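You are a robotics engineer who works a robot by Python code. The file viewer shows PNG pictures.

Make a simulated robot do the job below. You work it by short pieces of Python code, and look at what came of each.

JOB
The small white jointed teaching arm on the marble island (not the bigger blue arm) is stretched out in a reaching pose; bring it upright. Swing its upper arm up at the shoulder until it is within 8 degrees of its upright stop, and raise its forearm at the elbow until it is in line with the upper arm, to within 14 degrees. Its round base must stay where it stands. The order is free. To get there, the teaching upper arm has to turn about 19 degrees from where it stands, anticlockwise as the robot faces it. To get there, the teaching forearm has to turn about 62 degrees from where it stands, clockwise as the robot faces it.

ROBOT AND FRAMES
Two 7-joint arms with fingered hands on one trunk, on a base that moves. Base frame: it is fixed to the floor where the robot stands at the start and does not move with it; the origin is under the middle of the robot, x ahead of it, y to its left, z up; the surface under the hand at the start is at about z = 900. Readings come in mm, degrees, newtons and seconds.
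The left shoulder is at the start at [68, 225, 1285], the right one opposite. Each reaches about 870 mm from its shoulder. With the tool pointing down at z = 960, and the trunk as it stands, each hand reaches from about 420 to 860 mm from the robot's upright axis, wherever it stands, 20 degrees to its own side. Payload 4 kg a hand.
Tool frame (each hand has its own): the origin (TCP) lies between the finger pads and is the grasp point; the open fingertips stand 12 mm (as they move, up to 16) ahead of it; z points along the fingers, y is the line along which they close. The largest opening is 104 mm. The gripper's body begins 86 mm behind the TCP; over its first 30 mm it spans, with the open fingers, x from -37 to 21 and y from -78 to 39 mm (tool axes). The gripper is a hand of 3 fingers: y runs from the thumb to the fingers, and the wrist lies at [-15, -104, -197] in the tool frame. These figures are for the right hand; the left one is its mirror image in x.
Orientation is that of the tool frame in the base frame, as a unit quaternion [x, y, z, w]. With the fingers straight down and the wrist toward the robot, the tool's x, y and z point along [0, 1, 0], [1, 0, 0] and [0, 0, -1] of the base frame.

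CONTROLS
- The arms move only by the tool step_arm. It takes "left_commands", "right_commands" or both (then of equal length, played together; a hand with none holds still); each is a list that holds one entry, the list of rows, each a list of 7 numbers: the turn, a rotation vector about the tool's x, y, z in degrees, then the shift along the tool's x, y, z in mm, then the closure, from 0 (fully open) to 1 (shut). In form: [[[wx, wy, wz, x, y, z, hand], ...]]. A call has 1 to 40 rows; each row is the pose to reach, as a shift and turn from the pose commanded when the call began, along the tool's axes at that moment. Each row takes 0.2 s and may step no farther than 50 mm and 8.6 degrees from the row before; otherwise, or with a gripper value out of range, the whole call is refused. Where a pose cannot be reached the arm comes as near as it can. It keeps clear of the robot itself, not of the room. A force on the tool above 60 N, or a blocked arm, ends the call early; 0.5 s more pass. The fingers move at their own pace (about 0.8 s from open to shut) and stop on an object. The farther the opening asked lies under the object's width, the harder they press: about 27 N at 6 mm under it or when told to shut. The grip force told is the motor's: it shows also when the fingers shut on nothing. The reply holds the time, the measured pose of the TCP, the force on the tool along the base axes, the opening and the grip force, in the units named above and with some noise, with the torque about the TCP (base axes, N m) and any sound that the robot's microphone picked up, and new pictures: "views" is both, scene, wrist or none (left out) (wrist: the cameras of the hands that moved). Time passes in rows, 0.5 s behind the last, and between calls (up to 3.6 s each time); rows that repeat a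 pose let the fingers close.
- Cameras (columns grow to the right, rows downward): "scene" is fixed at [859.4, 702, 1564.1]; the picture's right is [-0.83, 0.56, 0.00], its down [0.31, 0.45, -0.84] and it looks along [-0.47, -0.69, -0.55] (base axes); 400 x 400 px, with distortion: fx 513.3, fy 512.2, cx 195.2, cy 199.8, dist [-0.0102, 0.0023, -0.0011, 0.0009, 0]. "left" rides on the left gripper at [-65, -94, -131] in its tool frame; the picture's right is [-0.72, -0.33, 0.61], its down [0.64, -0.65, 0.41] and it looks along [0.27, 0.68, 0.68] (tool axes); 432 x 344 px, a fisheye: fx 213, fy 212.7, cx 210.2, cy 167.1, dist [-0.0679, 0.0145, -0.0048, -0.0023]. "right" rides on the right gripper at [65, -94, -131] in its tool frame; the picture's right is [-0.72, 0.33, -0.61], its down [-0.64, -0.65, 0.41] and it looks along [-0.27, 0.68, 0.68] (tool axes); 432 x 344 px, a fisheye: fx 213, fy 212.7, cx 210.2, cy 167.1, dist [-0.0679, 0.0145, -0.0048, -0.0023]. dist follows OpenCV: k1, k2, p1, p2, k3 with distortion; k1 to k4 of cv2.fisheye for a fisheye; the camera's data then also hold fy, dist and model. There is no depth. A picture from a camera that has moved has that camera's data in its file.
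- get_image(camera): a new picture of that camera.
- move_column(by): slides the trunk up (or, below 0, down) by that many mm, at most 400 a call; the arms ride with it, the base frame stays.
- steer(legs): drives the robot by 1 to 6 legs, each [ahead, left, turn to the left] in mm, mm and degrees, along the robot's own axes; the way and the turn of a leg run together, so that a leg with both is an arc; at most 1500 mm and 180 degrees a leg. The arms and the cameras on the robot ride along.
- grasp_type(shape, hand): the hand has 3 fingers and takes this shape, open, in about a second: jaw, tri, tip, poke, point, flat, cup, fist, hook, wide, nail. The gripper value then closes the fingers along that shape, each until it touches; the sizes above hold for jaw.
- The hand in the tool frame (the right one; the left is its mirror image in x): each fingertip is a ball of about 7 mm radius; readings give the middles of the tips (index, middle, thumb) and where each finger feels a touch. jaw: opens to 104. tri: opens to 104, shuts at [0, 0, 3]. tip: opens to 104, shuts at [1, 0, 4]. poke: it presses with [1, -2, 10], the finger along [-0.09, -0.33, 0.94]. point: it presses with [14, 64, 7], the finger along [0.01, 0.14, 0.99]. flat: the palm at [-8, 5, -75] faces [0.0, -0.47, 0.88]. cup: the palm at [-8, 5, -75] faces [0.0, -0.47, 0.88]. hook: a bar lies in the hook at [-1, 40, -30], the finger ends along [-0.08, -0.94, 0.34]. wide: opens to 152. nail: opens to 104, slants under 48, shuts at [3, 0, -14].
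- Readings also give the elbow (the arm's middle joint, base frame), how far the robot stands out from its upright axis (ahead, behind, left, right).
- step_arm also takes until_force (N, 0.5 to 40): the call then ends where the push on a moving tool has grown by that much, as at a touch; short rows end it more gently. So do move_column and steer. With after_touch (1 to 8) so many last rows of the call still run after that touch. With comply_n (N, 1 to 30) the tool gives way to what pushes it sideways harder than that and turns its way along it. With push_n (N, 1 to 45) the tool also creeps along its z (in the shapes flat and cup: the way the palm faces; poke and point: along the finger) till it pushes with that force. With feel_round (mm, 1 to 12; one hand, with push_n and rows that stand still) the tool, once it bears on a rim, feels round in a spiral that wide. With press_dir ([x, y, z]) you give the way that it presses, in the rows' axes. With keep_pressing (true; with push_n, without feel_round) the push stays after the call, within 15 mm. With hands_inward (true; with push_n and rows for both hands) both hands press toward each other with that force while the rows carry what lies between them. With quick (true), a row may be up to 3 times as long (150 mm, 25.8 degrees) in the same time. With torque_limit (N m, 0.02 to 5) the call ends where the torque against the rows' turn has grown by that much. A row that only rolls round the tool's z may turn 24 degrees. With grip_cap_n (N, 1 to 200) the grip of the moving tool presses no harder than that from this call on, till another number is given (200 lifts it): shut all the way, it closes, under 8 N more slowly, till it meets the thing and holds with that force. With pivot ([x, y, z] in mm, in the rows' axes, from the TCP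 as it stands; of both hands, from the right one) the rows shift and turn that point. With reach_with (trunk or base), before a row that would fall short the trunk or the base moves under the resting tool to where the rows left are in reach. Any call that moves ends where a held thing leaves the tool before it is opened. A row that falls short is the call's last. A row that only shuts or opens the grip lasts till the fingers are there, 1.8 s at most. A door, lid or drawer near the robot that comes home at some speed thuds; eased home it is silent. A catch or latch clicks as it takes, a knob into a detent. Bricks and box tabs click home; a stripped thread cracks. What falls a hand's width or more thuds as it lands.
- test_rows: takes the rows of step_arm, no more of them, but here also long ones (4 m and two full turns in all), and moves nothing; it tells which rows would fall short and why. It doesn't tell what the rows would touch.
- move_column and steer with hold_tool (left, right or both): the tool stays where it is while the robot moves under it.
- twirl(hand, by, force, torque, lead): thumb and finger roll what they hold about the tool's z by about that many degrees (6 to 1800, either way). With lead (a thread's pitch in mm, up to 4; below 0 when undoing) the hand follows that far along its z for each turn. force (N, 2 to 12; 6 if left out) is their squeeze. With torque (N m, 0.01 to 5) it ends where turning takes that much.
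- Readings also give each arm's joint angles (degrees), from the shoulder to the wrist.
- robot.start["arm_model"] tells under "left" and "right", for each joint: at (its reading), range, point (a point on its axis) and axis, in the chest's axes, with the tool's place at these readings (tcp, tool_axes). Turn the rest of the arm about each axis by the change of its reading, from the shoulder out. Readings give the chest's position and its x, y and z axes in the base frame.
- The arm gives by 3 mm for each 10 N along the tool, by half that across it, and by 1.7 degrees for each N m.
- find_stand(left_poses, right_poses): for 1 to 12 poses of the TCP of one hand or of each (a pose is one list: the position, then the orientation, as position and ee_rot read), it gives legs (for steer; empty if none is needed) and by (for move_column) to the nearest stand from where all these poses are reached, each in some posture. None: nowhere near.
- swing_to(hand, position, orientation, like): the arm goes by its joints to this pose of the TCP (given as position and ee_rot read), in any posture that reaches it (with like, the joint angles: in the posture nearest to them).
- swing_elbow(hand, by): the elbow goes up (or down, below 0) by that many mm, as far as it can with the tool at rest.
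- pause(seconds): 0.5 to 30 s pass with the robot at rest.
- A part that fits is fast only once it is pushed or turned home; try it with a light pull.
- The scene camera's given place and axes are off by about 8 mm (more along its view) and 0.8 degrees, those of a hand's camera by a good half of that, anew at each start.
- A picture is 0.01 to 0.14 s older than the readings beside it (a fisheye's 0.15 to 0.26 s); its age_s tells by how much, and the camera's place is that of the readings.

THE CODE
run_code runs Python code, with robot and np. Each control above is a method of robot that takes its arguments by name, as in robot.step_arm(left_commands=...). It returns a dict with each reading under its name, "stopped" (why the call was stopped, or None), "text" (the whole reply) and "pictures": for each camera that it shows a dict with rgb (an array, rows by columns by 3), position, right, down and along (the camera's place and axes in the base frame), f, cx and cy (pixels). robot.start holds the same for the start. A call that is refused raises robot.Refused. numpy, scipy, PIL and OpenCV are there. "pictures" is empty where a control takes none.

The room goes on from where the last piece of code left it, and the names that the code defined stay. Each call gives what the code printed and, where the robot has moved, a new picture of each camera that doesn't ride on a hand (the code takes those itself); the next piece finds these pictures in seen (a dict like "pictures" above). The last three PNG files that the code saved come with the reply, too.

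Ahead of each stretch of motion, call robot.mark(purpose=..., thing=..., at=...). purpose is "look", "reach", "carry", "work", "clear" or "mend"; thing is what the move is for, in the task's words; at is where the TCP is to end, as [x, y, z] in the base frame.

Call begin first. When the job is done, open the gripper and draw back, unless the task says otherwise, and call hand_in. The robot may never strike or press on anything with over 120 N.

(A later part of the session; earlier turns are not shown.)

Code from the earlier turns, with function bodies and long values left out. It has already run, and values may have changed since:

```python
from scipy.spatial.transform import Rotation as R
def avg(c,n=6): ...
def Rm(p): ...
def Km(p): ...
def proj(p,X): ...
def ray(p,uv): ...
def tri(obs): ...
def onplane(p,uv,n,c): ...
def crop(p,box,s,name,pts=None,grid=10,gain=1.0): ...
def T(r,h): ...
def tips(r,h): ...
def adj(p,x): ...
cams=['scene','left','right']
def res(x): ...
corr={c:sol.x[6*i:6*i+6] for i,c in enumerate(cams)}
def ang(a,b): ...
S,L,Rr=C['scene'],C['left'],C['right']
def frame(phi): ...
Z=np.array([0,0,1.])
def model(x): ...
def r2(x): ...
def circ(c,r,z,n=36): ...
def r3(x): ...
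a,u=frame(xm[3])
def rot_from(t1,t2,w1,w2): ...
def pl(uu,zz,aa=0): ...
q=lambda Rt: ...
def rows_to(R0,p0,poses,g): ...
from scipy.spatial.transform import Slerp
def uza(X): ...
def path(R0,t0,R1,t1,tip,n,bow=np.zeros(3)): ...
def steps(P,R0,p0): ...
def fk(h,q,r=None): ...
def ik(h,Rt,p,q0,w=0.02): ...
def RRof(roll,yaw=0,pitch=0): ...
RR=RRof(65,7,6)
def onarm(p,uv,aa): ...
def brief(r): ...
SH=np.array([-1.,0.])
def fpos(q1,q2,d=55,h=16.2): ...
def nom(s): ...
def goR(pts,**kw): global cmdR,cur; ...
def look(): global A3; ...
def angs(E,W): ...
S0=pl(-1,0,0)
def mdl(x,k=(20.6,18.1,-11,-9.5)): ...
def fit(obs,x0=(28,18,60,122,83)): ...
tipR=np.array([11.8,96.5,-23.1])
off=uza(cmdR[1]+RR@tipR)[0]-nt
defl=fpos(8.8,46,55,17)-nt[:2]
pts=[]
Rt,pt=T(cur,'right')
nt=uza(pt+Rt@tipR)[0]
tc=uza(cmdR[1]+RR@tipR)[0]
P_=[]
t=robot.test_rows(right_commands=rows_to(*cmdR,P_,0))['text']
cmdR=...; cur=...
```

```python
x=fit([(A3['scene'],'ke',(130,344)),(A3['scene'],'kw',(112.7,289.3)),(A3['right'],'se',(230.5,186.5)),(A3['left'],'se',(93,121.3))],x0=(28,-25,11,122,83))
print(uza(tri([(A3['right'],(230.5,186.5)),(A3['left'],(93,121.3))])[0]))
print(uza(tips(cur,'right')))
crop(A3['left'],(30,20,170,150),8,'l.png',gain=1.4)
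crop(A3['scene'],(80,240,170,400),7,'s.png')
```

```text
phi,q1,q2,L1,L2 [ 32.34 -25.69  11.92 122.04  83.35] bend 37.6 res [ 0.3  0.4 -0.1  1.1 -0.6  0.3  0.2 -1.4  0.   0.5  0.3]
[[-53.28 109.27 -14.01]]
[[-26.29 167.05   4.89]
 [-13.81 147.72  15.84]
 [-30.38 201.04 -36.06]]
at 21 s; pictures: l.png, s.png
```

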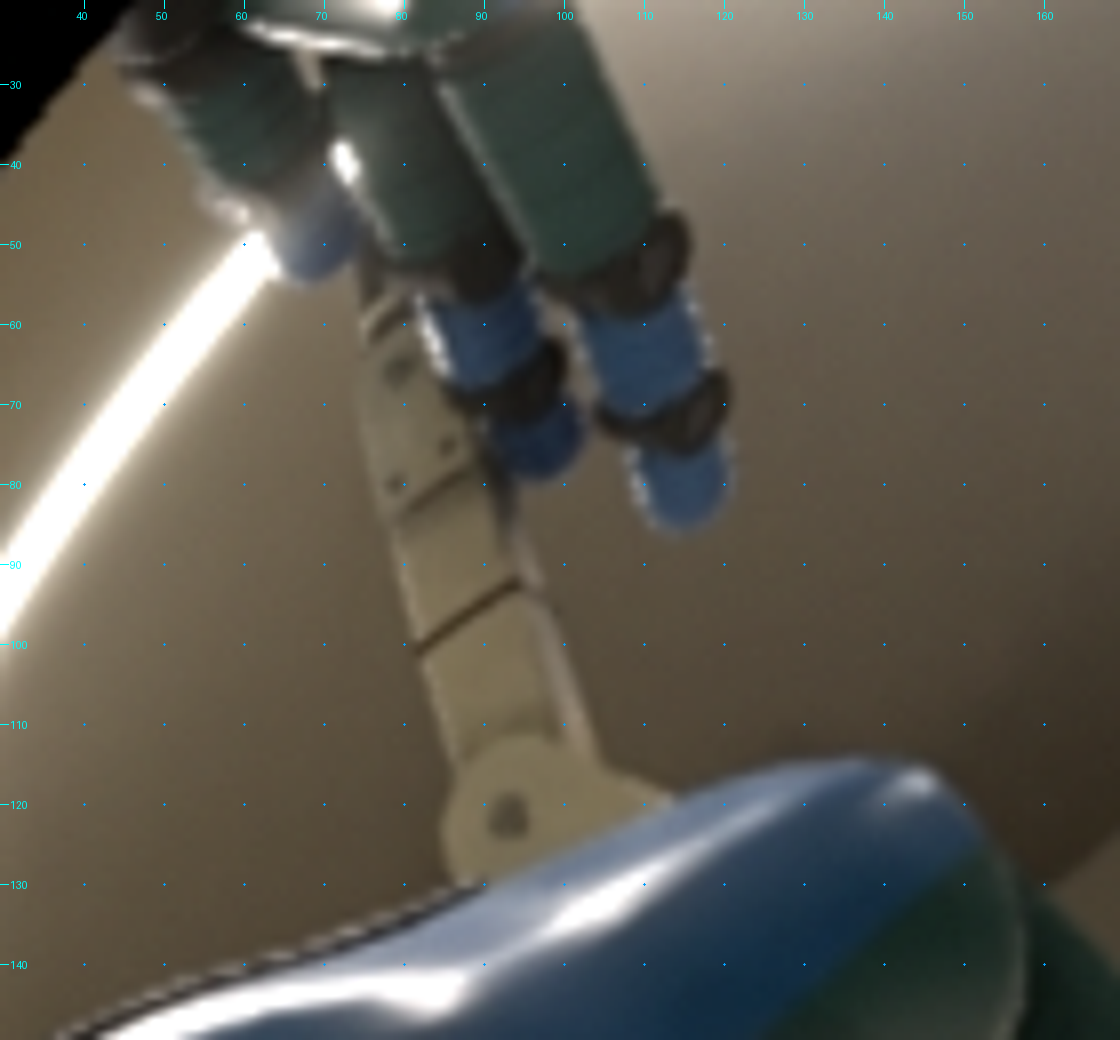

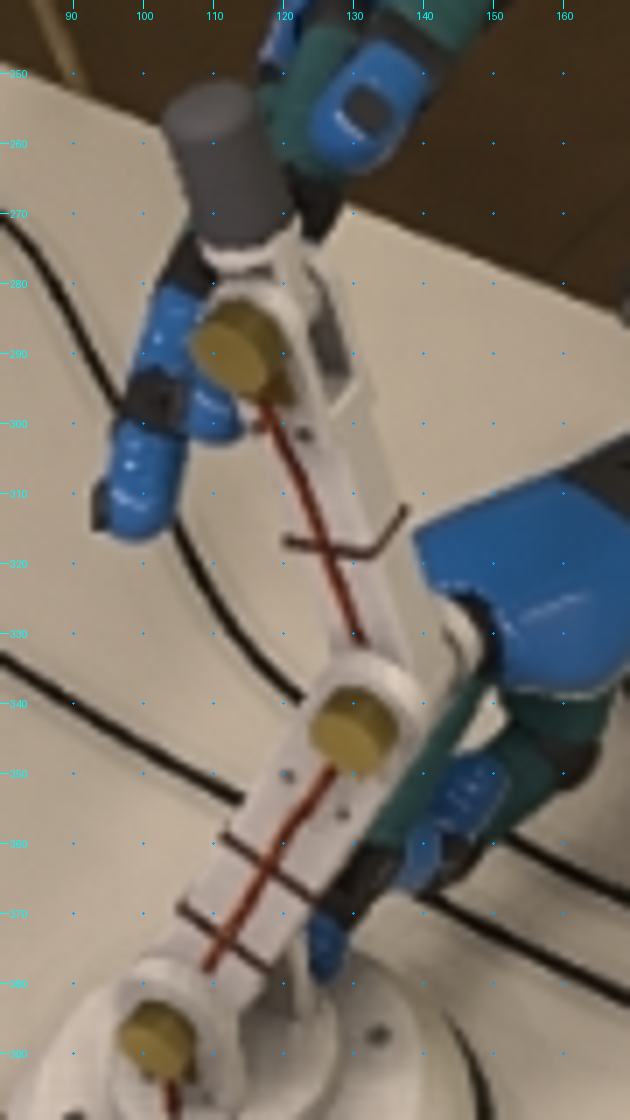

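```python
def link(q1,q2,phi=30.5):
    a_,u_=frame(phi); q1,q2=np.radians([q1,q2])
    E=S0+122*(u_*np.sin(q1)+Z*np.cos(q1)); e=u_*np.sin(q2)+Z*np.cos(q2); n_=u_*np.cos(q2)-Z*np.sin(q2)
    return E,e,n_,a_
def gpose(kind,p,q1,q2,d=48,phi=30.5):
    E,e,n_,a_=link(q1,q2,phi); p=np.radians(p)
    if kind=='A': y=n_; z=a_*np.cos(p)-e*np.sin(p)
    if kind=='B': y=-n_; z=a_*np.cos(p)-e*np.sin(p)
    if kind=='D': y=a_; z=-n_*np.cos(p)-e*np.sin(p)
    return np.c_[np.cross(y,z),y,z],E+d*e
qn=np.array(cur['right_joint angles'])
for kind,p in [('A',0),('A',20),('B',15),('B',25),('B',35),('B',45),('D',20),('D',45),('D',60)]:
    Rg,pg=gpose(kind,p,-25.7,11.9); Re,pe=gpose(kind,p,3,8)
    back=(cmdR[0],cmdR[1]-60*a)
    seq=[back,(Rg,pg-60*Rg[:,2]),(Rg,pg),(Re,pe)]
    t=robot.test_rows(right_commands=rows_to(*cmdR,seq,0))['text'].split('\n')[0]
    print(kind,p,round(np.degrees(R.from_matrix(cmdR[0].T@Rg).magnitude())),t[:170])
    qq=qn.copy()
    for Rt,pp in path(*back,*seq[1],np.zeros(3),6): qq,e=ik('right',Rt,pp,qq)
    for Rt,pp in seq[2:]:
        qq,e=ik('right',Rt,pp,qq); print('    ',qq,round(e,1),fk('right',qq)[2][3])
```

```text
A 0 75 right hand would fall short: row 2, 3, 4 (row 2: joint 5 at its end (1 is at the shoulder); short by 72.0 mm and 66.0 degrees; another posture of the arm reaches the last
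     [  70.8   -19.57  -64.91   41.72  -26.4   -76.8  -166.67] 0.0 [ 315.92  -37.53 1172.63]
     [  68.66   -9.45  -65.98   52.96  -26.44  -77.61 -171.47] 0.0 [ 344.16  -87.3  1165.02]
A 20 70 right hand would fall short: row 2, 3, 4 (row 2: joint 5 at its end (1 is at the shoulder); short by 83.0 mm and 61.0 degrees; another posture of the arm reaches the last
     [ 124.33  -22.75 -140.03   49.62  -92.76   51.38   26.73] 0.0 [ 287.08   27.3  1359.72]
     [ 126.72  -18.05 -143.99   57.73  -96.86   48.07   30.41] 0.0 [ 296.97   12.66 1384.16]
B 15 144 right hand would fall short: row 2, 3, 4 (row 2: joint 5, 7 at its end (1 is at the shoulder); short by 13.0 mm and 26.0 degrees; another posture of the arm reaches the l
     [  85.91   14.85  -86.65   60.48 -164.    -10.28 -172.  ] 26.4 [ 403.48 -185.21 1272.14]
     [  87.89   20.84  -89.73   61.9  -164.    -13.85 -172.  ] 22.4 [ 406.66 -214.24 1291.51]
B 25 139 every row is in reach
     [  86.02   15.12  -87.43   60.63 -164.    -11.29 -170.13] 0.0 [ 403.7  -186.57 1272.82]
     [  89.72   20.77  -92.52   61.24 -164.    -15.65 -167.69] 0.0 [ 406.83 -211.11 1300.46]
B 35 134 every row is in reach
     [  95.28   12.74  -99.22   54.01 -164.    -20.01 -151.1 ] 0.0 [ 401.29 -160.04 1315.37]
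     [  98.03   17.37 -103.83   54.05 -164.    -24.61 -150.26] 0.0 [ 403.2  -180.94 1336.7 ]
B 45 130 every row is in reach
     [ 100.67    7.06 -109.04   42.19 -164.    -33.08 -134.94] 0.0 [ 391.6  -124.07 1330.81]
     [ 102.44   10.97 -113.26   41.56 -164.    -37.79 -135.09] 0.0 [ 395.2  -142.49 1346.09]
D 20 30 right hand would fall short: row 2, 3, 4 (row 2: the arm is stretched; short by 20.0 mm and 4.0 degrees; no clear posture reaches the last pose from here; it does with th
     [  66.06   -8.34  -10.99   31.38  -89.81   49.82 -172.  ] 25.0 [ 357.94 -111.6  1170.58]
     [  68.23   -3.06  -11.04   30.69  -89.8    53.92 -172.  ] 25.5 [ 372.45 -135.37 1184.96]
D 45 24 right hand would fall short: row 2, 3, 4 (row 2: joint 7 at its end (1 is at the shoulder); short by 11.0 mm and 2.0 degrees; the last pose is in reach with the trunk mov
     [  77.28   -4.37  -29.66   26.42  -89.48   49.24 -172.  ] 8.5 [ 376.12 -106.85 1225.93]
     [  78.36    1.03  -31.19   27.76  -89.5    52.8  -172.  ] 11.1 [ 387.4  -132.09 1237.11]
D 60 31 every row is in reach
     [  85.81   -5.35  -40.54   20.08  -89.41   50.   -172.  ] 1.2 [ 374.66  -85.15 1264.91]
     [  85.83    0.6   -43.2    23.57  -89.35   53.01 -172.  ] 3.8 [ 387.28 -114.02 1271.97]
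at 21 s; pictures: scene
```

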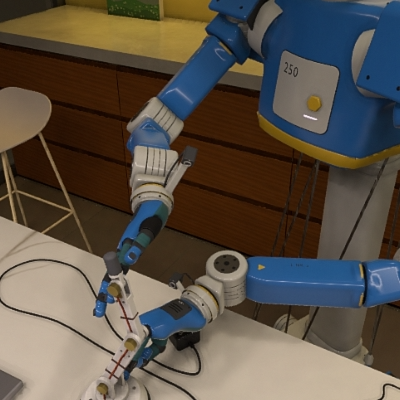

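```python
def gp(p,gam,q1,q2,d=50,phi=30.5):
    Rg,pg=gpose('D',p,q1,q2,d,phi); E,e,n_,a_=link(q1,q2,phi)
    return R.from_rotvec(-e*np.radians(gam)).as_matrix()@Rg,pg
for p,gam in [(35,10),(35,15),(45,10),(45,15),(50,8),(50,12),(55,5),(55,10)]:
    Rg,pg=gp(p,gam,-25.7,11.9); Re,pe=gp(p,gam,3,6)
    back=(cmdR[0],cmdR[1]+50*u)
    seq=[back,(Rg,pg-55*Rg[:,2]),(Rg,pg),(Re,pe),(Re,pe-60*Re[:,2])]
    t=robot.test_rows(right_commands=rows_to(*cmdR,seq,0))['text'].split('\n')[0]
    print(p,gam,round(np.degrees(R.from_matrix(cmdR[0].T@Rg).magnitude())),t[:170])
    qq=qn.copy()
    for Rt,pp in path(*back,*seq[1],np.zeros(3),6): qq,e=ik('right',Rt,pp,qq)
    for Rt,pp in seq[2:]:
        qq,e=ik('right',Rt,pp,qq); print('    ',qq,round(e,1),fk('right',qq)[2][3])
```

```text
35 10 15 every row is in reach
     [  70.36   -0.58  -36.6    37.62  -84.22   39.53 -160.03] 0.0 [ 374.79 -134.99 1191.23]
     [  72.9     4.5   -37.09   37.42  -85.04   44.14 -161.01] 0.0 [ 386.65 -157.3  1209.66]
     [  73.74    9.87  -35.01   38.85  -83.06   49.22 -161.76] 0.0 [ 394.55 -185.09 1221.78]
35 15 12 every row is in reach
     [  68.35    2.7   -42.37   46.39  -92.07   33.99 -144.58] 0.0 [ 376.05 -153.68 1181.69]
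     [  70.61    7.8   -42.1    46.6   -91.94   38.81 -146.95] 0.0 [ 386.92 -177.13 1199.27]
     [  70.5    13.96  -39.74   50.38  -89.61   43.63 -147.57] 0.0 [ 392.62 -211.05 1207.77]
45 10 16 every row is in reach
     [  74.35    1.07  -42.36   39.4   -92.06   41.27 -151.83] 0.0 [ 381.79 -135.51 1211.51]
     [  76.64    5.71  -42.51   39.07  -92.27   45.83 -154.44] 0.0 [ 391.62 -155.92 1229.19]
     [  78.17   10.9   -40.23   40.67  -90.     50.88 -155.5 ] 0.0 [ 399.31 -181.44 1245.65]
45 15 13 every row is in reach
     [  73.02    3.65  -46.45   46.67 -100.29   38.24 -137.05] 0.0 [ 383.78 -150.1  1205.53]
     [  75.03    8.36  -46.12   46.75  -99.56   42.77 -140.89] 0.0 [ 392.84 -171.72 1222.23]
     [  75.82   14.26  -43.62   50.36  -96.9    47.66 -141.88] 0.0 [ 399.36 -202.55 1235.96]
50 8 20 every row is in reach
     [  77.27    0.16  -42.9    36.23  -92.85   43.98 -154.42] 0.0 [ 382.86 -125.93 1225.76]
     [  79.51    4.59  -43.22   35.71  -93.18   48.38 -157.24] 0.0 [ 392.13 -145.05 1243.13]
     [  81.82    9.25  -40.93   36.24  -90.89   53.48 -158.64] 0.0 [ 399.78 -166.23 1263.36]
50 12 18 every row is in reach
     [  75.97    2.29  -46.08   42.41  -98.75   41.84 -143.09] 0.0 [ 384.97 -138.25 1219.91]
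     [  78.      6.81  -46.04   42.28  -98.49   46.21 -146.66] 0.0 [ 393.82 -158.57 1236.53]
     [  79.62   12.11  -43.62   44.65  -95.97   51.21 -147.8 ] 0.0 [ 401.08 -184.47 1254.09]
55 5 25 every row is in reach
     [  80.76   -1.67  -42.54   30.76  -92.31   46.94 -160.22] 0.0 [ 381.54 -111.   1242.27]
     [  83.      2.5   -43.11   29.94  -92.89   51.14 -163.12] 0.0 [ 390.36 -128.43 1259.37]
     [  86.48    6.26  -40.75   28.31  -90.52   56.29 -165.3 ] 0.0 [ 396.91 -142.6  1284.9 ]
55 10 22 every row is in reach
     [  78.76    1.15  -46.48   39.18  -99.12   44.62 -146.3 ] 0.0 [ 385.24 -127.7  1233.29]
     [  80.72    5.52  -46.66   38.98  -99.1    48.81 -149.87] 0.0 [ 393.78 -147.05 1249.44]
     [  83.07   10.27  -44.26   40.36  -96.61   53.83 -151.24] 0.0 [ 401.   -168.62 1270.37]
at 21 s; pictures: scene
```

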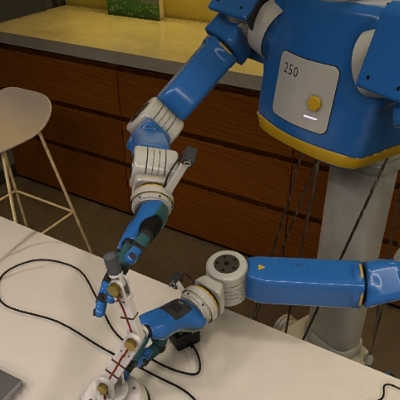

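```python
tipJ=np.array([-1.5,0,2.5])
Rg,pg=gp(31,10,-25.7,11.9,d=50,phi=31); pg=pg-Rg@tipJ
Re,pe=gp(31,10,3,6,d=50,phi=30); pe=pe-Re@tipJ
back=(cmdR[0],cmdR[1]+52*u+12*Z)
pre=(Rg,pg-42*Rg[:,2])
P1=path(*cmdR,*back,np.zeros(3),3)
P2=path(*back,*pre,np.zeros(3),6,bow=8*u)
t=robot.test_rows(right_commands=rows_to(*cmdR,P1+P2+[(Rg,pg),(Re,pe)],0))['text']; print(t)
# clearance of a capsule hand to the teaching arm
E,e,n_,a_=link(-25.7,11.9,31)
armpts=np.vstack([np.linspace(S0,E,25),np.linspace(E,E+125*e,25),[E+20*a_,E+83*e+18*a_]])
chains=[[(11,31,-77),(9,60,-45),(7,66,-17),(6,59,3)],[(-12,36,-80),(-11,66,-42),(-11,68,-15),(-11,59,4)],[(0,-20,-100),(0,-42,-55),(0,-55,-20),(0,-60,2)],[(11,31,-77),(-8,5,-84),(0,-20,-100)]]
hp=np.vstack([np.linspace(c[i],c[i+1],6) for c in chains for i in range(len(c)-1)])
for Rt,pp in [back]+P2+[(Rg,pg)]:
    H=hp@Rt.T+pp; print(uza(pp)[0],round(np.min(np.linalg.norm(H[:,None]-armpts[None],axis=2))-20,1),'lowest',H[:,2].min().round())
if t.startswith('every row'):
    robot.mark(purpose='mend',thing='forearm of the white teaching arm',at=[float(v) for v in pg])
    cur=robot.step_arm(right_commands=rows_to(*cmdR,P1,0)); cmdR=P1[-1]; brief(cur)
    cur=robot.grasp_type(shape='jaw',hand='right'); print(cur['text'])
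    look()
```

```text
every row is in reach
right fingertips at the last pose, as now bent (base frame): [[785.0, 234.0, 1157.0], [798.0, 231.0, 1136.0], [755.0, 210.0, 1195.0]]
[-19.02 149.44 -74.98] 22.3 lowest 1107.0
[-13.61 152.51 -66.74] 23.1 lowest 1109.0
[ -7.39 157.   -54.71] 26.0 lowest 1112.0
[ -2.65 162.2  -40.77] 29.8 lowest 1115.0
[ -0.57 167.39 -26.83] 30.1 lowest 1119.0
[ -0.91 171.88 -14.79] 32.0 lowest 1122.0
[ -2.29 174.95  -6.56] 34.3 lowest 1125.0
[-41.69 161.1   -2.14] 29.2 lowest 1111.0
t 22.4 stopped None
left tip uza [  0.64 -32.43 -31.19] F uza [-2.12 21.3  -0.56] tq [-0.01, -0.09, 0.01]
right tip uza [ 25.74 180.59   2.91] F uza [-1.04  0.6  -0.24] tq [-0.04, 0.02, -0.02]
   left_touch: [[-1.9, -2.6, 6.2], -, -]
clock: 23.4
left_position: [656.4, 214.3, 932.9]
left_ee_rot: [0.557, 0.734, 0.286, 0.263]
left_wrist_force: [-2.9, 0.7, 20.6]
left_still pressing with: 22
left_ft_torque: [0.03, -0.13, -0.02]
left_gripper_width: 0.0
left_grip_force: 0.1
left_shape: poke
left_fingertips: [[-2.4, 2.5, 2.7], [8.9, -4.2, -47.1], [-5.6, -3.9, -41.1]]
left_touch: [[1.0, 2.3, 8.8], -, -]
left_joint angles: [18.0, 33.6, -40.2, 96.2, -45.5, -55.2, 91.4]
left_elbow: [196.4, 376.0, 1033.2]
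right_position: [609.2, 207.2, 1116.8]
right_ee_rot: [0.537, 0.657, 0.378, -0.372]
right_wrist_force: [1.1, -0.4, -0.4]
right_ft_torque: [-0.01, 0.02, 0.0]
right_gripper_width: 97.6
right_grip_force: 0.0
right_shape: jaw
right_fingertips: [[5.0, 58.7, 2.3], [-11.5, 61.3, 3.6], [9.0, -52.8, 2.8]]
right_joint angles: [53.6, 17.7, -48.5, 85.3, -136.2, 31.1, -101.6]
right_elbow: [355.6, -257.7, 1122.0]
trunk travel left (down, up): [-700.0, 240.0]
robot x, y, heading: [1.2, 1.3, 0.1]
stands out: [691.0, 340.0, 459.0, 329.0]
chest position: [-2.3, 0.8, 1284.3]
chest axes: [[1.0, 0.0, 0.0019], [0.0, 1.0, 0.0004], [-0.0019, -0.0004, 1.0]]
at 28 s; pictures: scene, l.png, r.png, s.png
```

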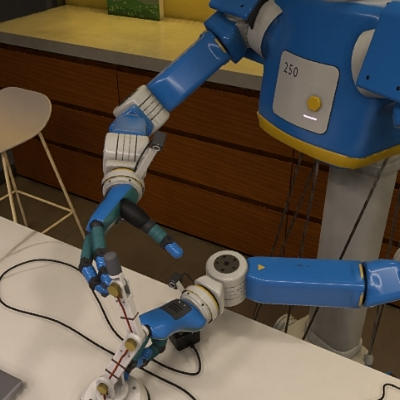

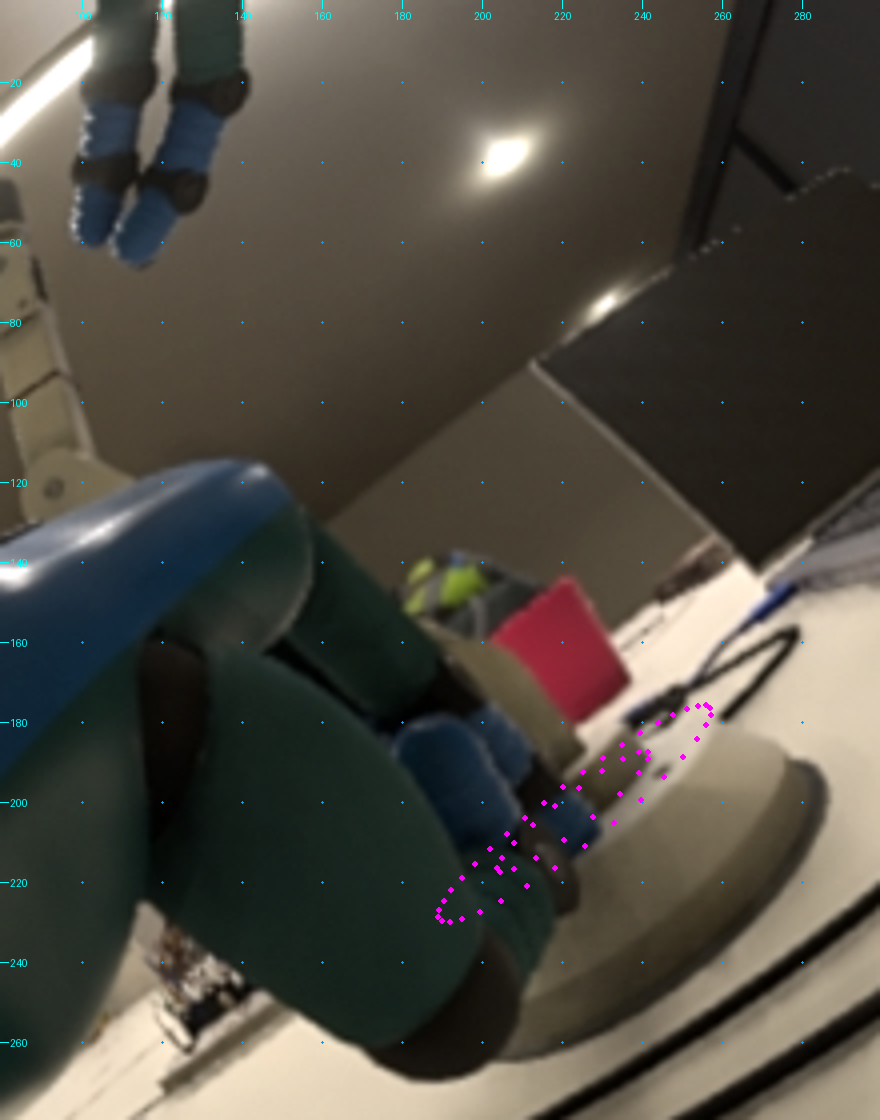

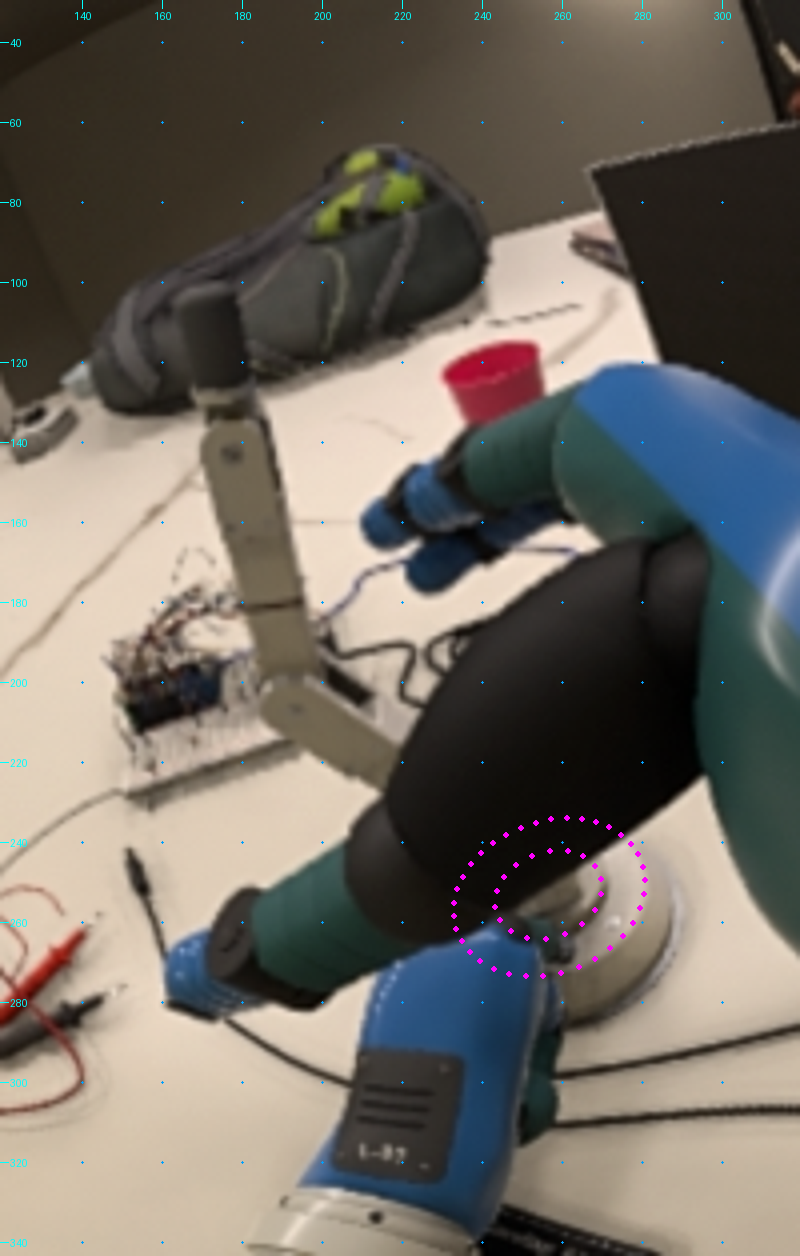

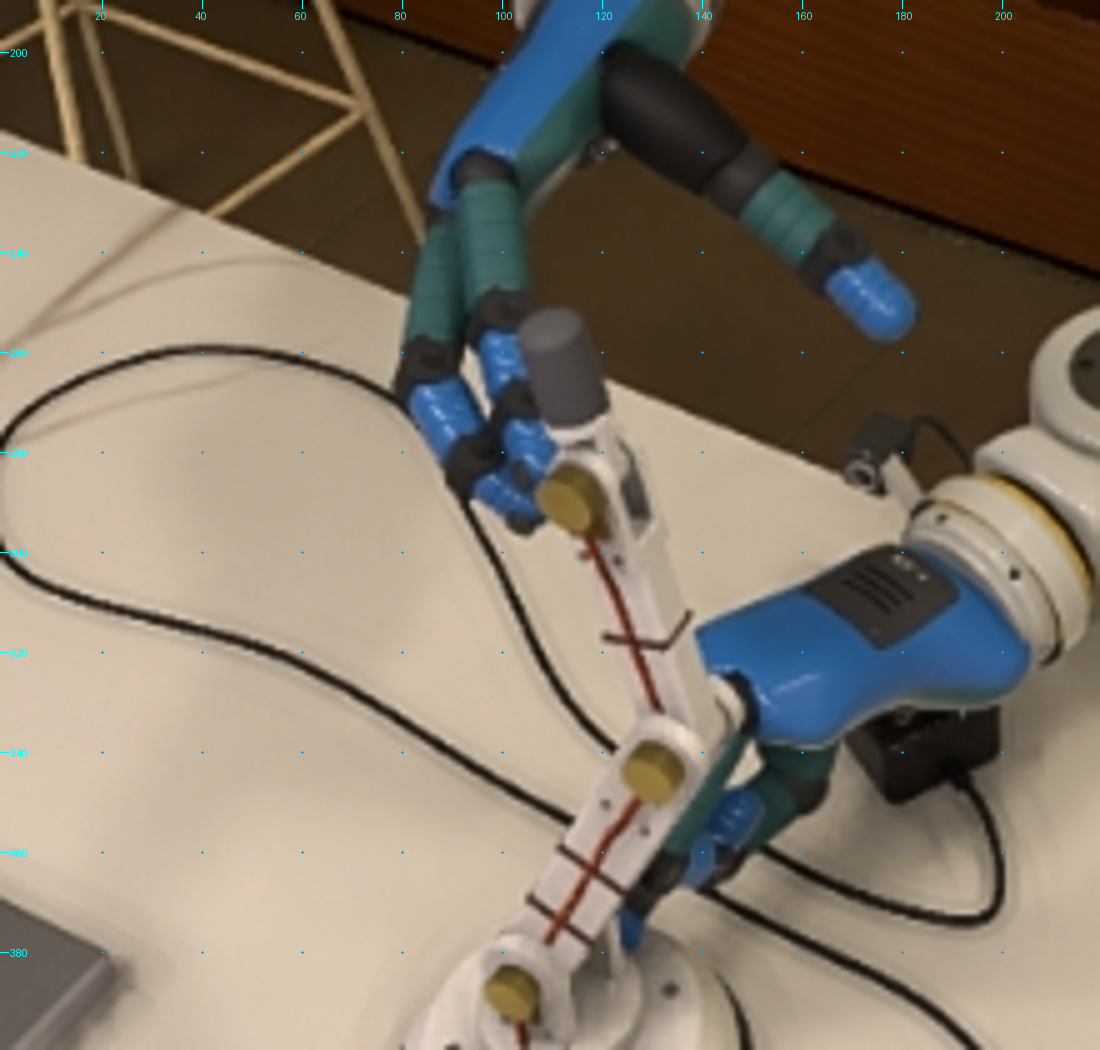

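```python
x=fit([(A3['scene'],'ke',(130,344)),(A3['scene'],'kw',(112.7,289.3)),(A3['right'],'se',(193,206.5)),(A3['right'],'sw',(177.3,143)),(A3['left'],'se',(93,121.3))],x0=(28,-25,11,122,83))
offR=cmdR[1]-np.array(cur['right_position']); print(offR)
Rg,pg=gp(31,10,x[1],x[2],d=49,phi=x[0]); pg=pg-Rg@tipJ+offR
ctrl=pg-62*Rg[:,2]+12*a
sl=Slerp([0,1],R.from_matrix([cmdR[0],Rg])); P_=[];G_=[]
n=10
for i in range(1,n+1):
    s=i/n; s=0.5*s+0.5*(3*s*s-2*s**3)
    P_.append((sl(min(1,s*1.5)).as_matrix(),(1-s)**2*cmdR[1]+2*s*(1-s)*ctrl+s*s*pg)); G_.append(float(np.clip((s-0.5)*1.0,0,0.5)))
for (Rt,pp),g in zip(P_,G_):
    hq=hp.copy(); hq[:,1]-=np.sign(hq[:,1])*52*g*np.clip((hq[:,2]+80)/80,0,1)
    H=hq@Rt.T+pp; print(uza(pp)[0],round(g,2),round(np.min(np.linalg.norm(H[:,None]-armpts[None],axis=2))-20,1))
t=robot.test_rows(right_commands=rows_to(*cmdR,P_,G_))['text']; print(t)
```

```text
phi,q1,q2,L1,L2 [ 33.44 -25.57  12.2  121.2   83.1 ] bend 37.8 res [ 0.6  0.1 -0.2  1.2 -1.2  0.2 -0.2 -0.6  0.4 -1.3 -0.8  0.1  0.4]
[ 2.59  0.64 -3.85]
[-14.68 152.71 -64.89] 0.0 21.7
[-10.   156.57 -52.22] 0.0 24.1
[ -6.31 160.25 -38.8 ] 0.0 27.7
[ -4.74 163.1  -26.23] 0.0 28.6
[ -5.95 164.68 -15.71] 0.0 30.1
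[-10.09 164.8   -7.95] 0.12 26.3
[-16.76 163.58  -3.12] 0.24 21.8
[-25.01 161.36  -0.92] 0.35 17.6
[-33.49 158.71  -0.62] 0.44 15.3
[-40.59 156.32  -1.27] 0.5 13.0
every row is in reach
right fingertips at the last pose, as now bent (base frame): [[718.0, 288.0, 1125.0], [719.0, 284.0, 1108.0], [610.0, 238.0, 1124.0]]
at 30 s; pictures: scene
```

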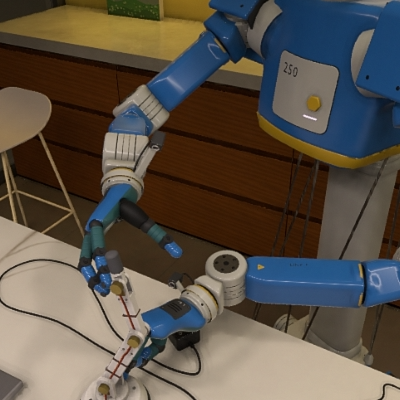

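```python
look()
r=robot.get_image(camera='scene'); print(r['text'])
```

```text
taken
at 38 s; pictures: l.png, r.png, s.png
```

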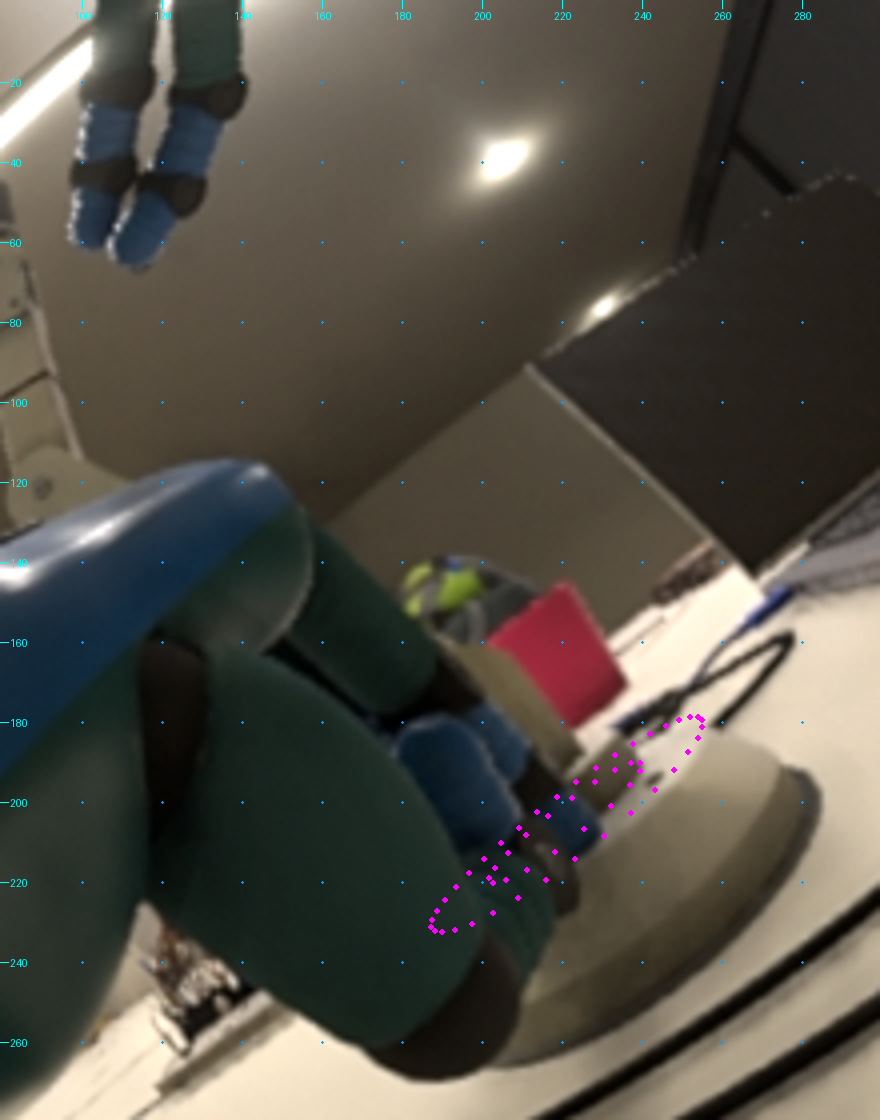

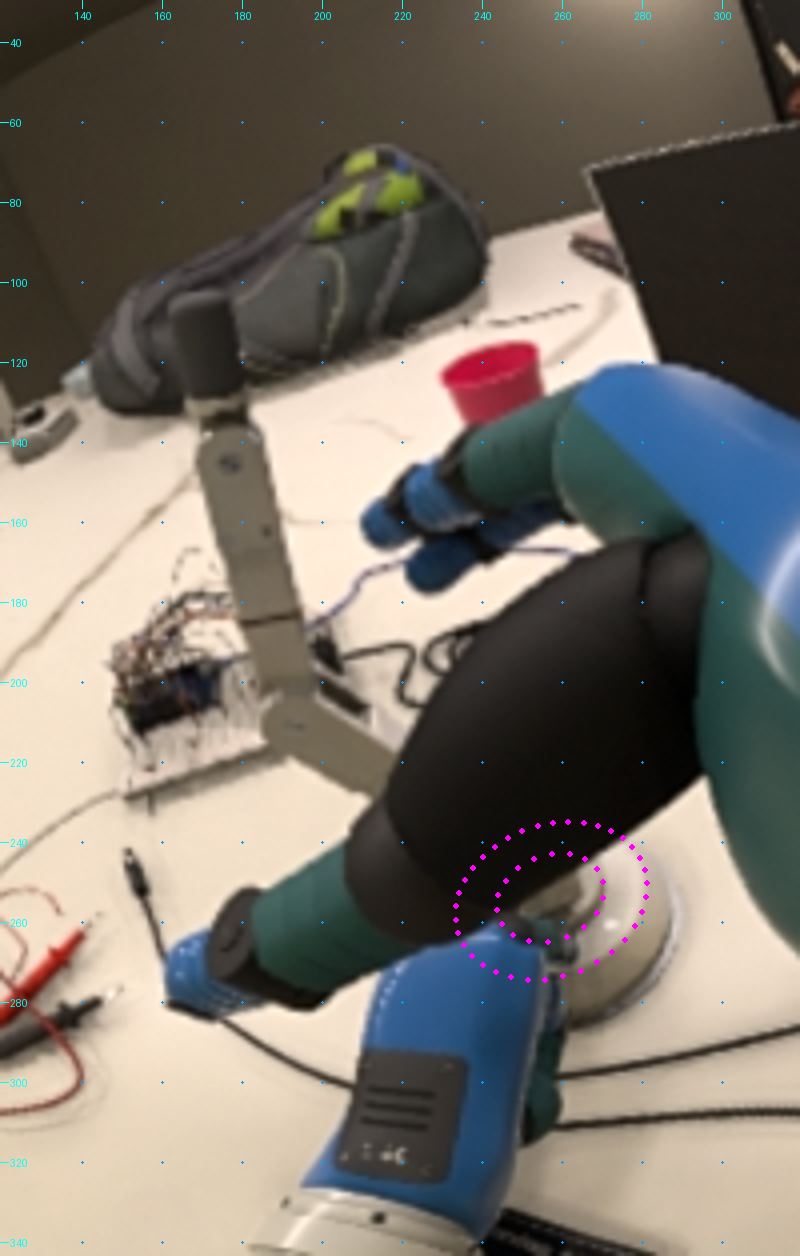

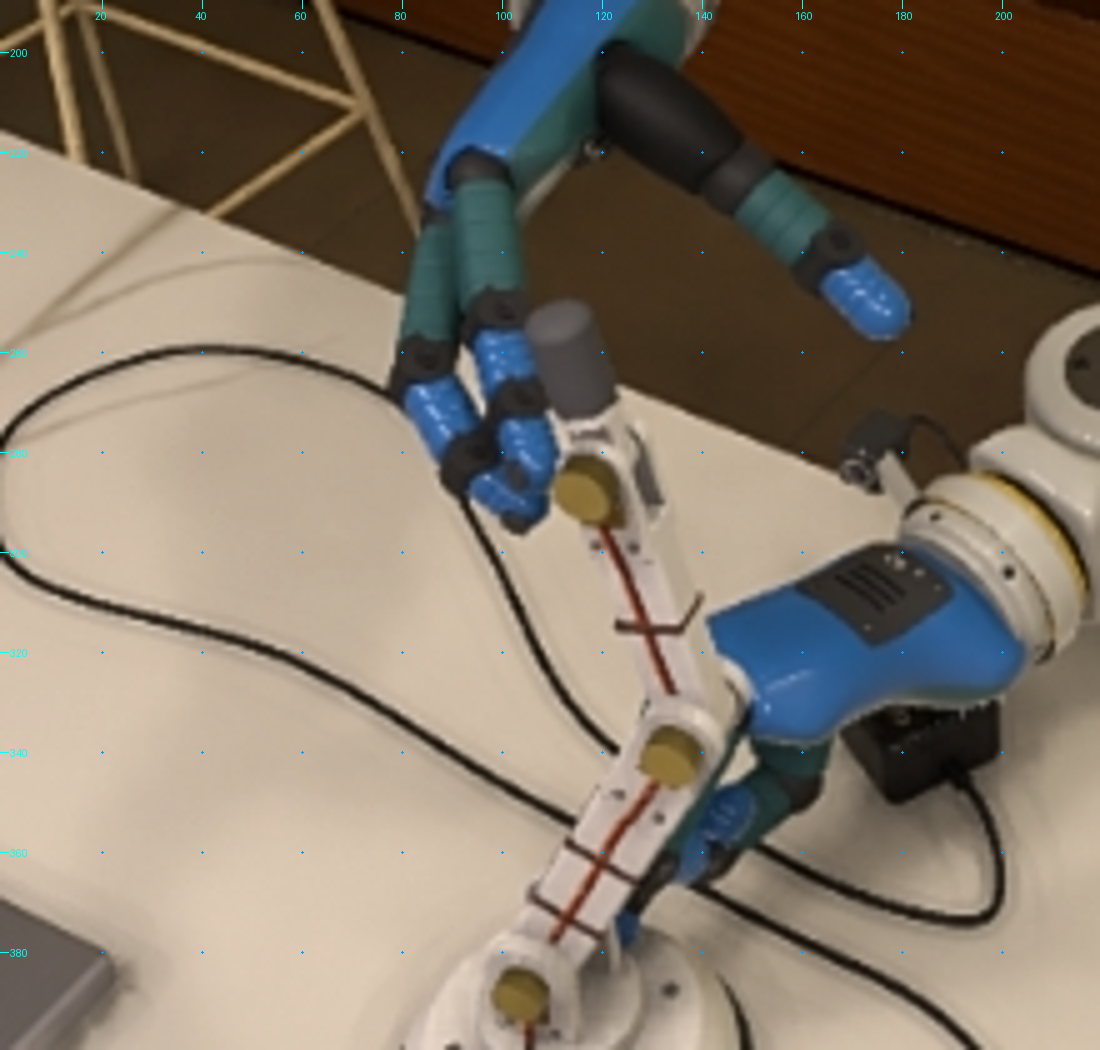

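```python
x=fit([(A3['scene'],'ke',(133.5,341)),(A3['scene'],'kw',(116.5,287.5)),(A3['right'],'se',(193.3,210.5)),(A3['right'],'sw',(177,145.3)),(A3['left'],'se',(90,121.3))],x0=(35,-25,11,122,83))
cur=robot.pause(seconds=0.5); brief(cur); print(cur['text'])
S4=adj(robot.get_image(camera='scene')['pictures']['scene'],corr['scene'])
crop(S4,(70,320,170,400),10,'s.png')
crop(A3['left'],(170,150,300,270),8,'l.png',gain=1.4)
```

```text
phi,q1,q2,L1,L2 [ 39.44 -25.56  11.56 121.92  83.12] bend 37.1 res [ 0.7  0.  -0.3  1.  -0.5  0.1 -0.3 -0.3  0.6 -0.7 -0.1  0.2  0.8]
t 40.1 stopped None
left tip uza [  1.48 -32.03 -32.08] F uza [ 0.61 22.9   0.92] tq [-0.04, -0.08, -0.03]
right tip uza [ -2.36 162.42 -19.82] F uza [-0.5 -0.4 -0.3] tq [-0.01, -0.02, -0.03]
   left_mean force: [1.02, -1.57, 22.27]
   left_touch: [[-1.0, -2.1, 6.0], -, -]
   right_mean force: [0.18, -0.03, -0.4]
clock: 40.1
left_position: [656.6, 212.0, 933.4]
left_ee_rot: [0.557, 0.734, 0.285, 0.265]
left_wrist_force: [1.1, -0.1, 22.9]
left_mean force: [1.02, -1.57, 22.27]
left_still pressing with: 22
left_ft_torque: [-0.04, -0.08, -0.03]
left_gripper_width: 0.0
left_grip_force: 0.1
left_shape: poke
left_fingertips: [[-2.3, 0.0, 3.0], [8.9, -4.2, -47.1], [-5.6, -3.9, -41.1]]
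left_touch: [[-1.0, -2.1, 6.0], -, -]
left_joint angles: [18.1, 33.5, -40.1, 96.2, -45.3, -55.1, 91.4]
left_elbow: [196.4, 377.9, 1029.6]
right_position: [611.3, 207.1, 1116.8]
right_ee_rot: [0.537, 0.656, 0.378, -0.372]
right_wrist_force: [-0.5, 0.3, -0.4]
right_mean force: [0.18, -0.03, -0.4]
right_ft_torque: [-0.01, -0.02, -0.03]
right_gripper_width: 94.7
right_grip_force: 0.0
right_shape: jaw
right_fingertips: [[5.0, 58.7, 2.3], [-10.8, 59.1, 4.0], [0.1, -60.2, 1.6]]
right_joint angles: [53.7, 17.7, -48.5, 85.2, -136.0, 31.1, -101.6]
right_elbow: [355.6, -257.7, 1122.0]
trunk travel left (down, up): [-700.0, 240.0]
robot x, y, heading: [1.2, 1.3, 0.1]
stands out: [692.0, 340.0, 458.0, 330.0]
chest position: [-1.8, -1.2, 1283.4]
chest axes: [[1.0, 0.0, 0.0012], [0.0, 1.0, 0.001], [-0.0012, -0.001, 1.0]]
at 41 s; pictures: scene, s.png, l.png
```

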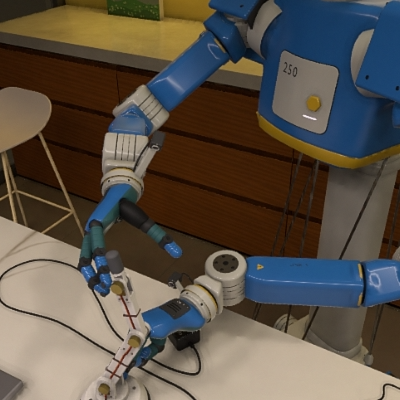

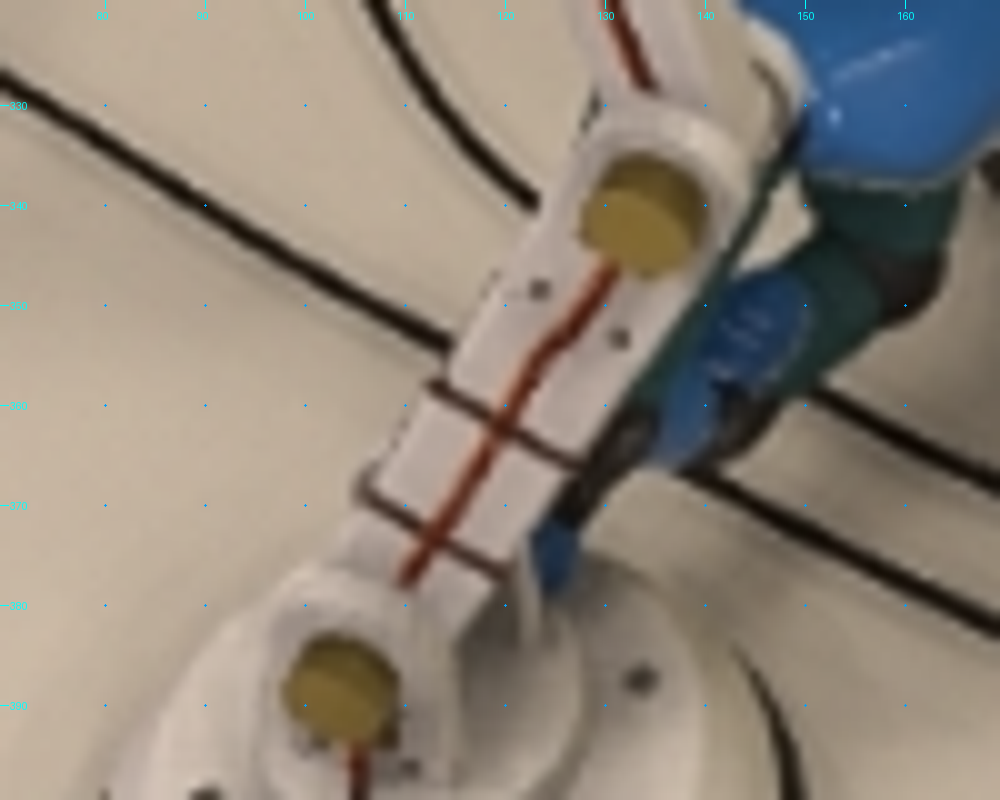

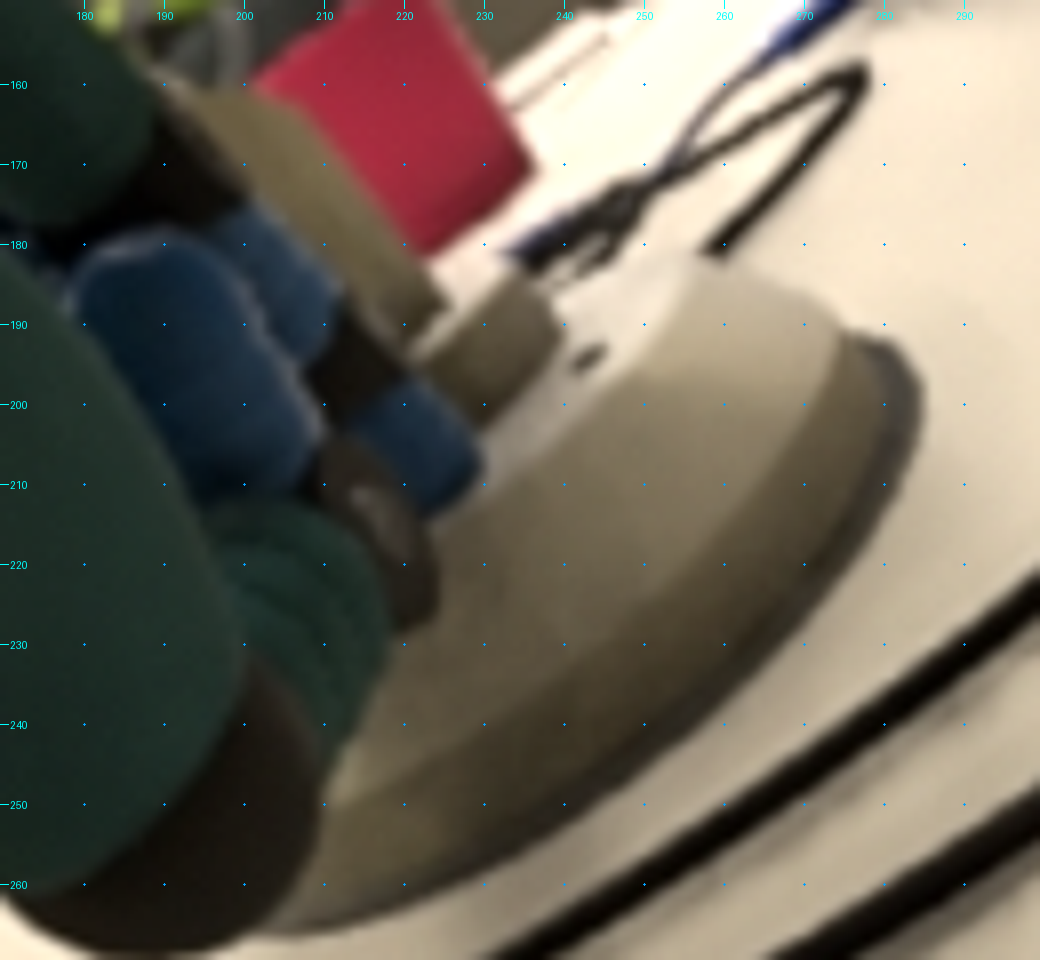

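```python
offR=cmdR[1]-np.array(cur['right_position']); print(offR)
offR=np.array([1.0,0.5,-2.5])
Rg,pg=gp(31,15,x[1],x[2],d=49,phi=x[0]); pg=pg-Rg@tipJ+offR
ctrl=pg-62*Rg[:,2]+12*a
sl=Slerp([0,1],R.from_matrix([cmdR[0],Rg])); P_=[];G_=[]
E,e,n_,a_=link(x[1],x[2],x[0])
armpts=np.vstack([np.linspace(S0,E,25),np.linspace(E,E+125*e,25),[E+20*a_,E+83*e+18*a_]])
n=10
for i in range(1,n+1):
    s=i/n; s=0.5*s+0.5*(3*s*s-2*s**3)
    P_.append((sl(min(1,s*1.5)).as_matrix(),(1-s)**2*cmdR[1]+2*s*(1-s)*ctrl+s*s*pg)); G_.append(float(np.clip((s-0.5)*1.0,0,0.5)))
cl=[]
for (Rt,pp),g in zip(P_,G_):
    hq=hp.copy(); hq[:,1]-=np.sign(hq[:,1])*52*g*np.clip((hq[:,2]+80)/80,0,1)
    H=hq@Rt.T+pp; cl.append(round(np.min(np.linalg.norm(H[:,None]-armpts[None],axis=2))-20,1))
print(cl)
t=robot.test_rows(right_commands=rows_to(*cmdR,P_,G_))['text']; print(t)
if t.startswith('every row') and min(cl)>5:
    robot.mark(purpose='reach',thing='forearm of the white teaching arm',at=[float(v) for v in pg])
    cur=robot.step_arm(right_commands=rows_to(*cmdR,P_,G_),views='both'); cmdR=P_[-1]; brief(cur)
    Rt,pt=T(cur,'right'); print('forearm point in tool',Rt.T@(E+49*e-pt),cur['right_fingertips'],cur['right_gripper_width'])
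    def show(r):
        global A3
        A3={c:adj(r['pictures'][c] if c in r['pictures'] else robot.get_image(camera=c)['pictures'][c],corr[c]) for c in cams}
        crop(A3['left'],(30,0,250,200),5,'l.png',grid=10,gain=1.4)
        crop(A3['right'],(110,90,330,344),4,'r.png',grid=10,gain=1.2)
        crop(A3['scene'],(40,200,200,400),6,'s.png',grid=10,gain=1.1)
    show(cur)
```

```text
[ 0.49  0.74 -3.85]
[np.float64(20.5), np.float64(24.0), np.float64(29.1), np.float64(30.2), np.float64(31.5), np.float64(27.1), np.float64(22.2), np.float64(17.4), np.float64(14.7), np.float64(12.8)]
every row is in reach
right fingertips at the last pose, as now bent (base frame): [[712.0, 287.0, 1125.0], [713.0, 283.0, 1109.0], [605.0, 234.0, 1126.0]]
t 45.7 stopped None
left tip uza [  1.3  -32.03 -31.99] F uza [ 2.12 22.4   0.56] tq [-0.01, -0.09, -0.03]
right tip uza [-44.55 162.82  20.14] F uza [-0.33 -0.4   0.86] tq [-0.03, 0.01, 0.0]
   left_touch: [[-1.0, -2.3, 6.3], -, -]
forearm point in tool [-0.29  0.02  2.23] [[6.6, 28.0, 3.3], [-9.6, 33.2, 2.8], [-0.5, -27.4, 3.4]] 46.5
at 46 s; pictures: scene, l.png, r.png, s.png
```

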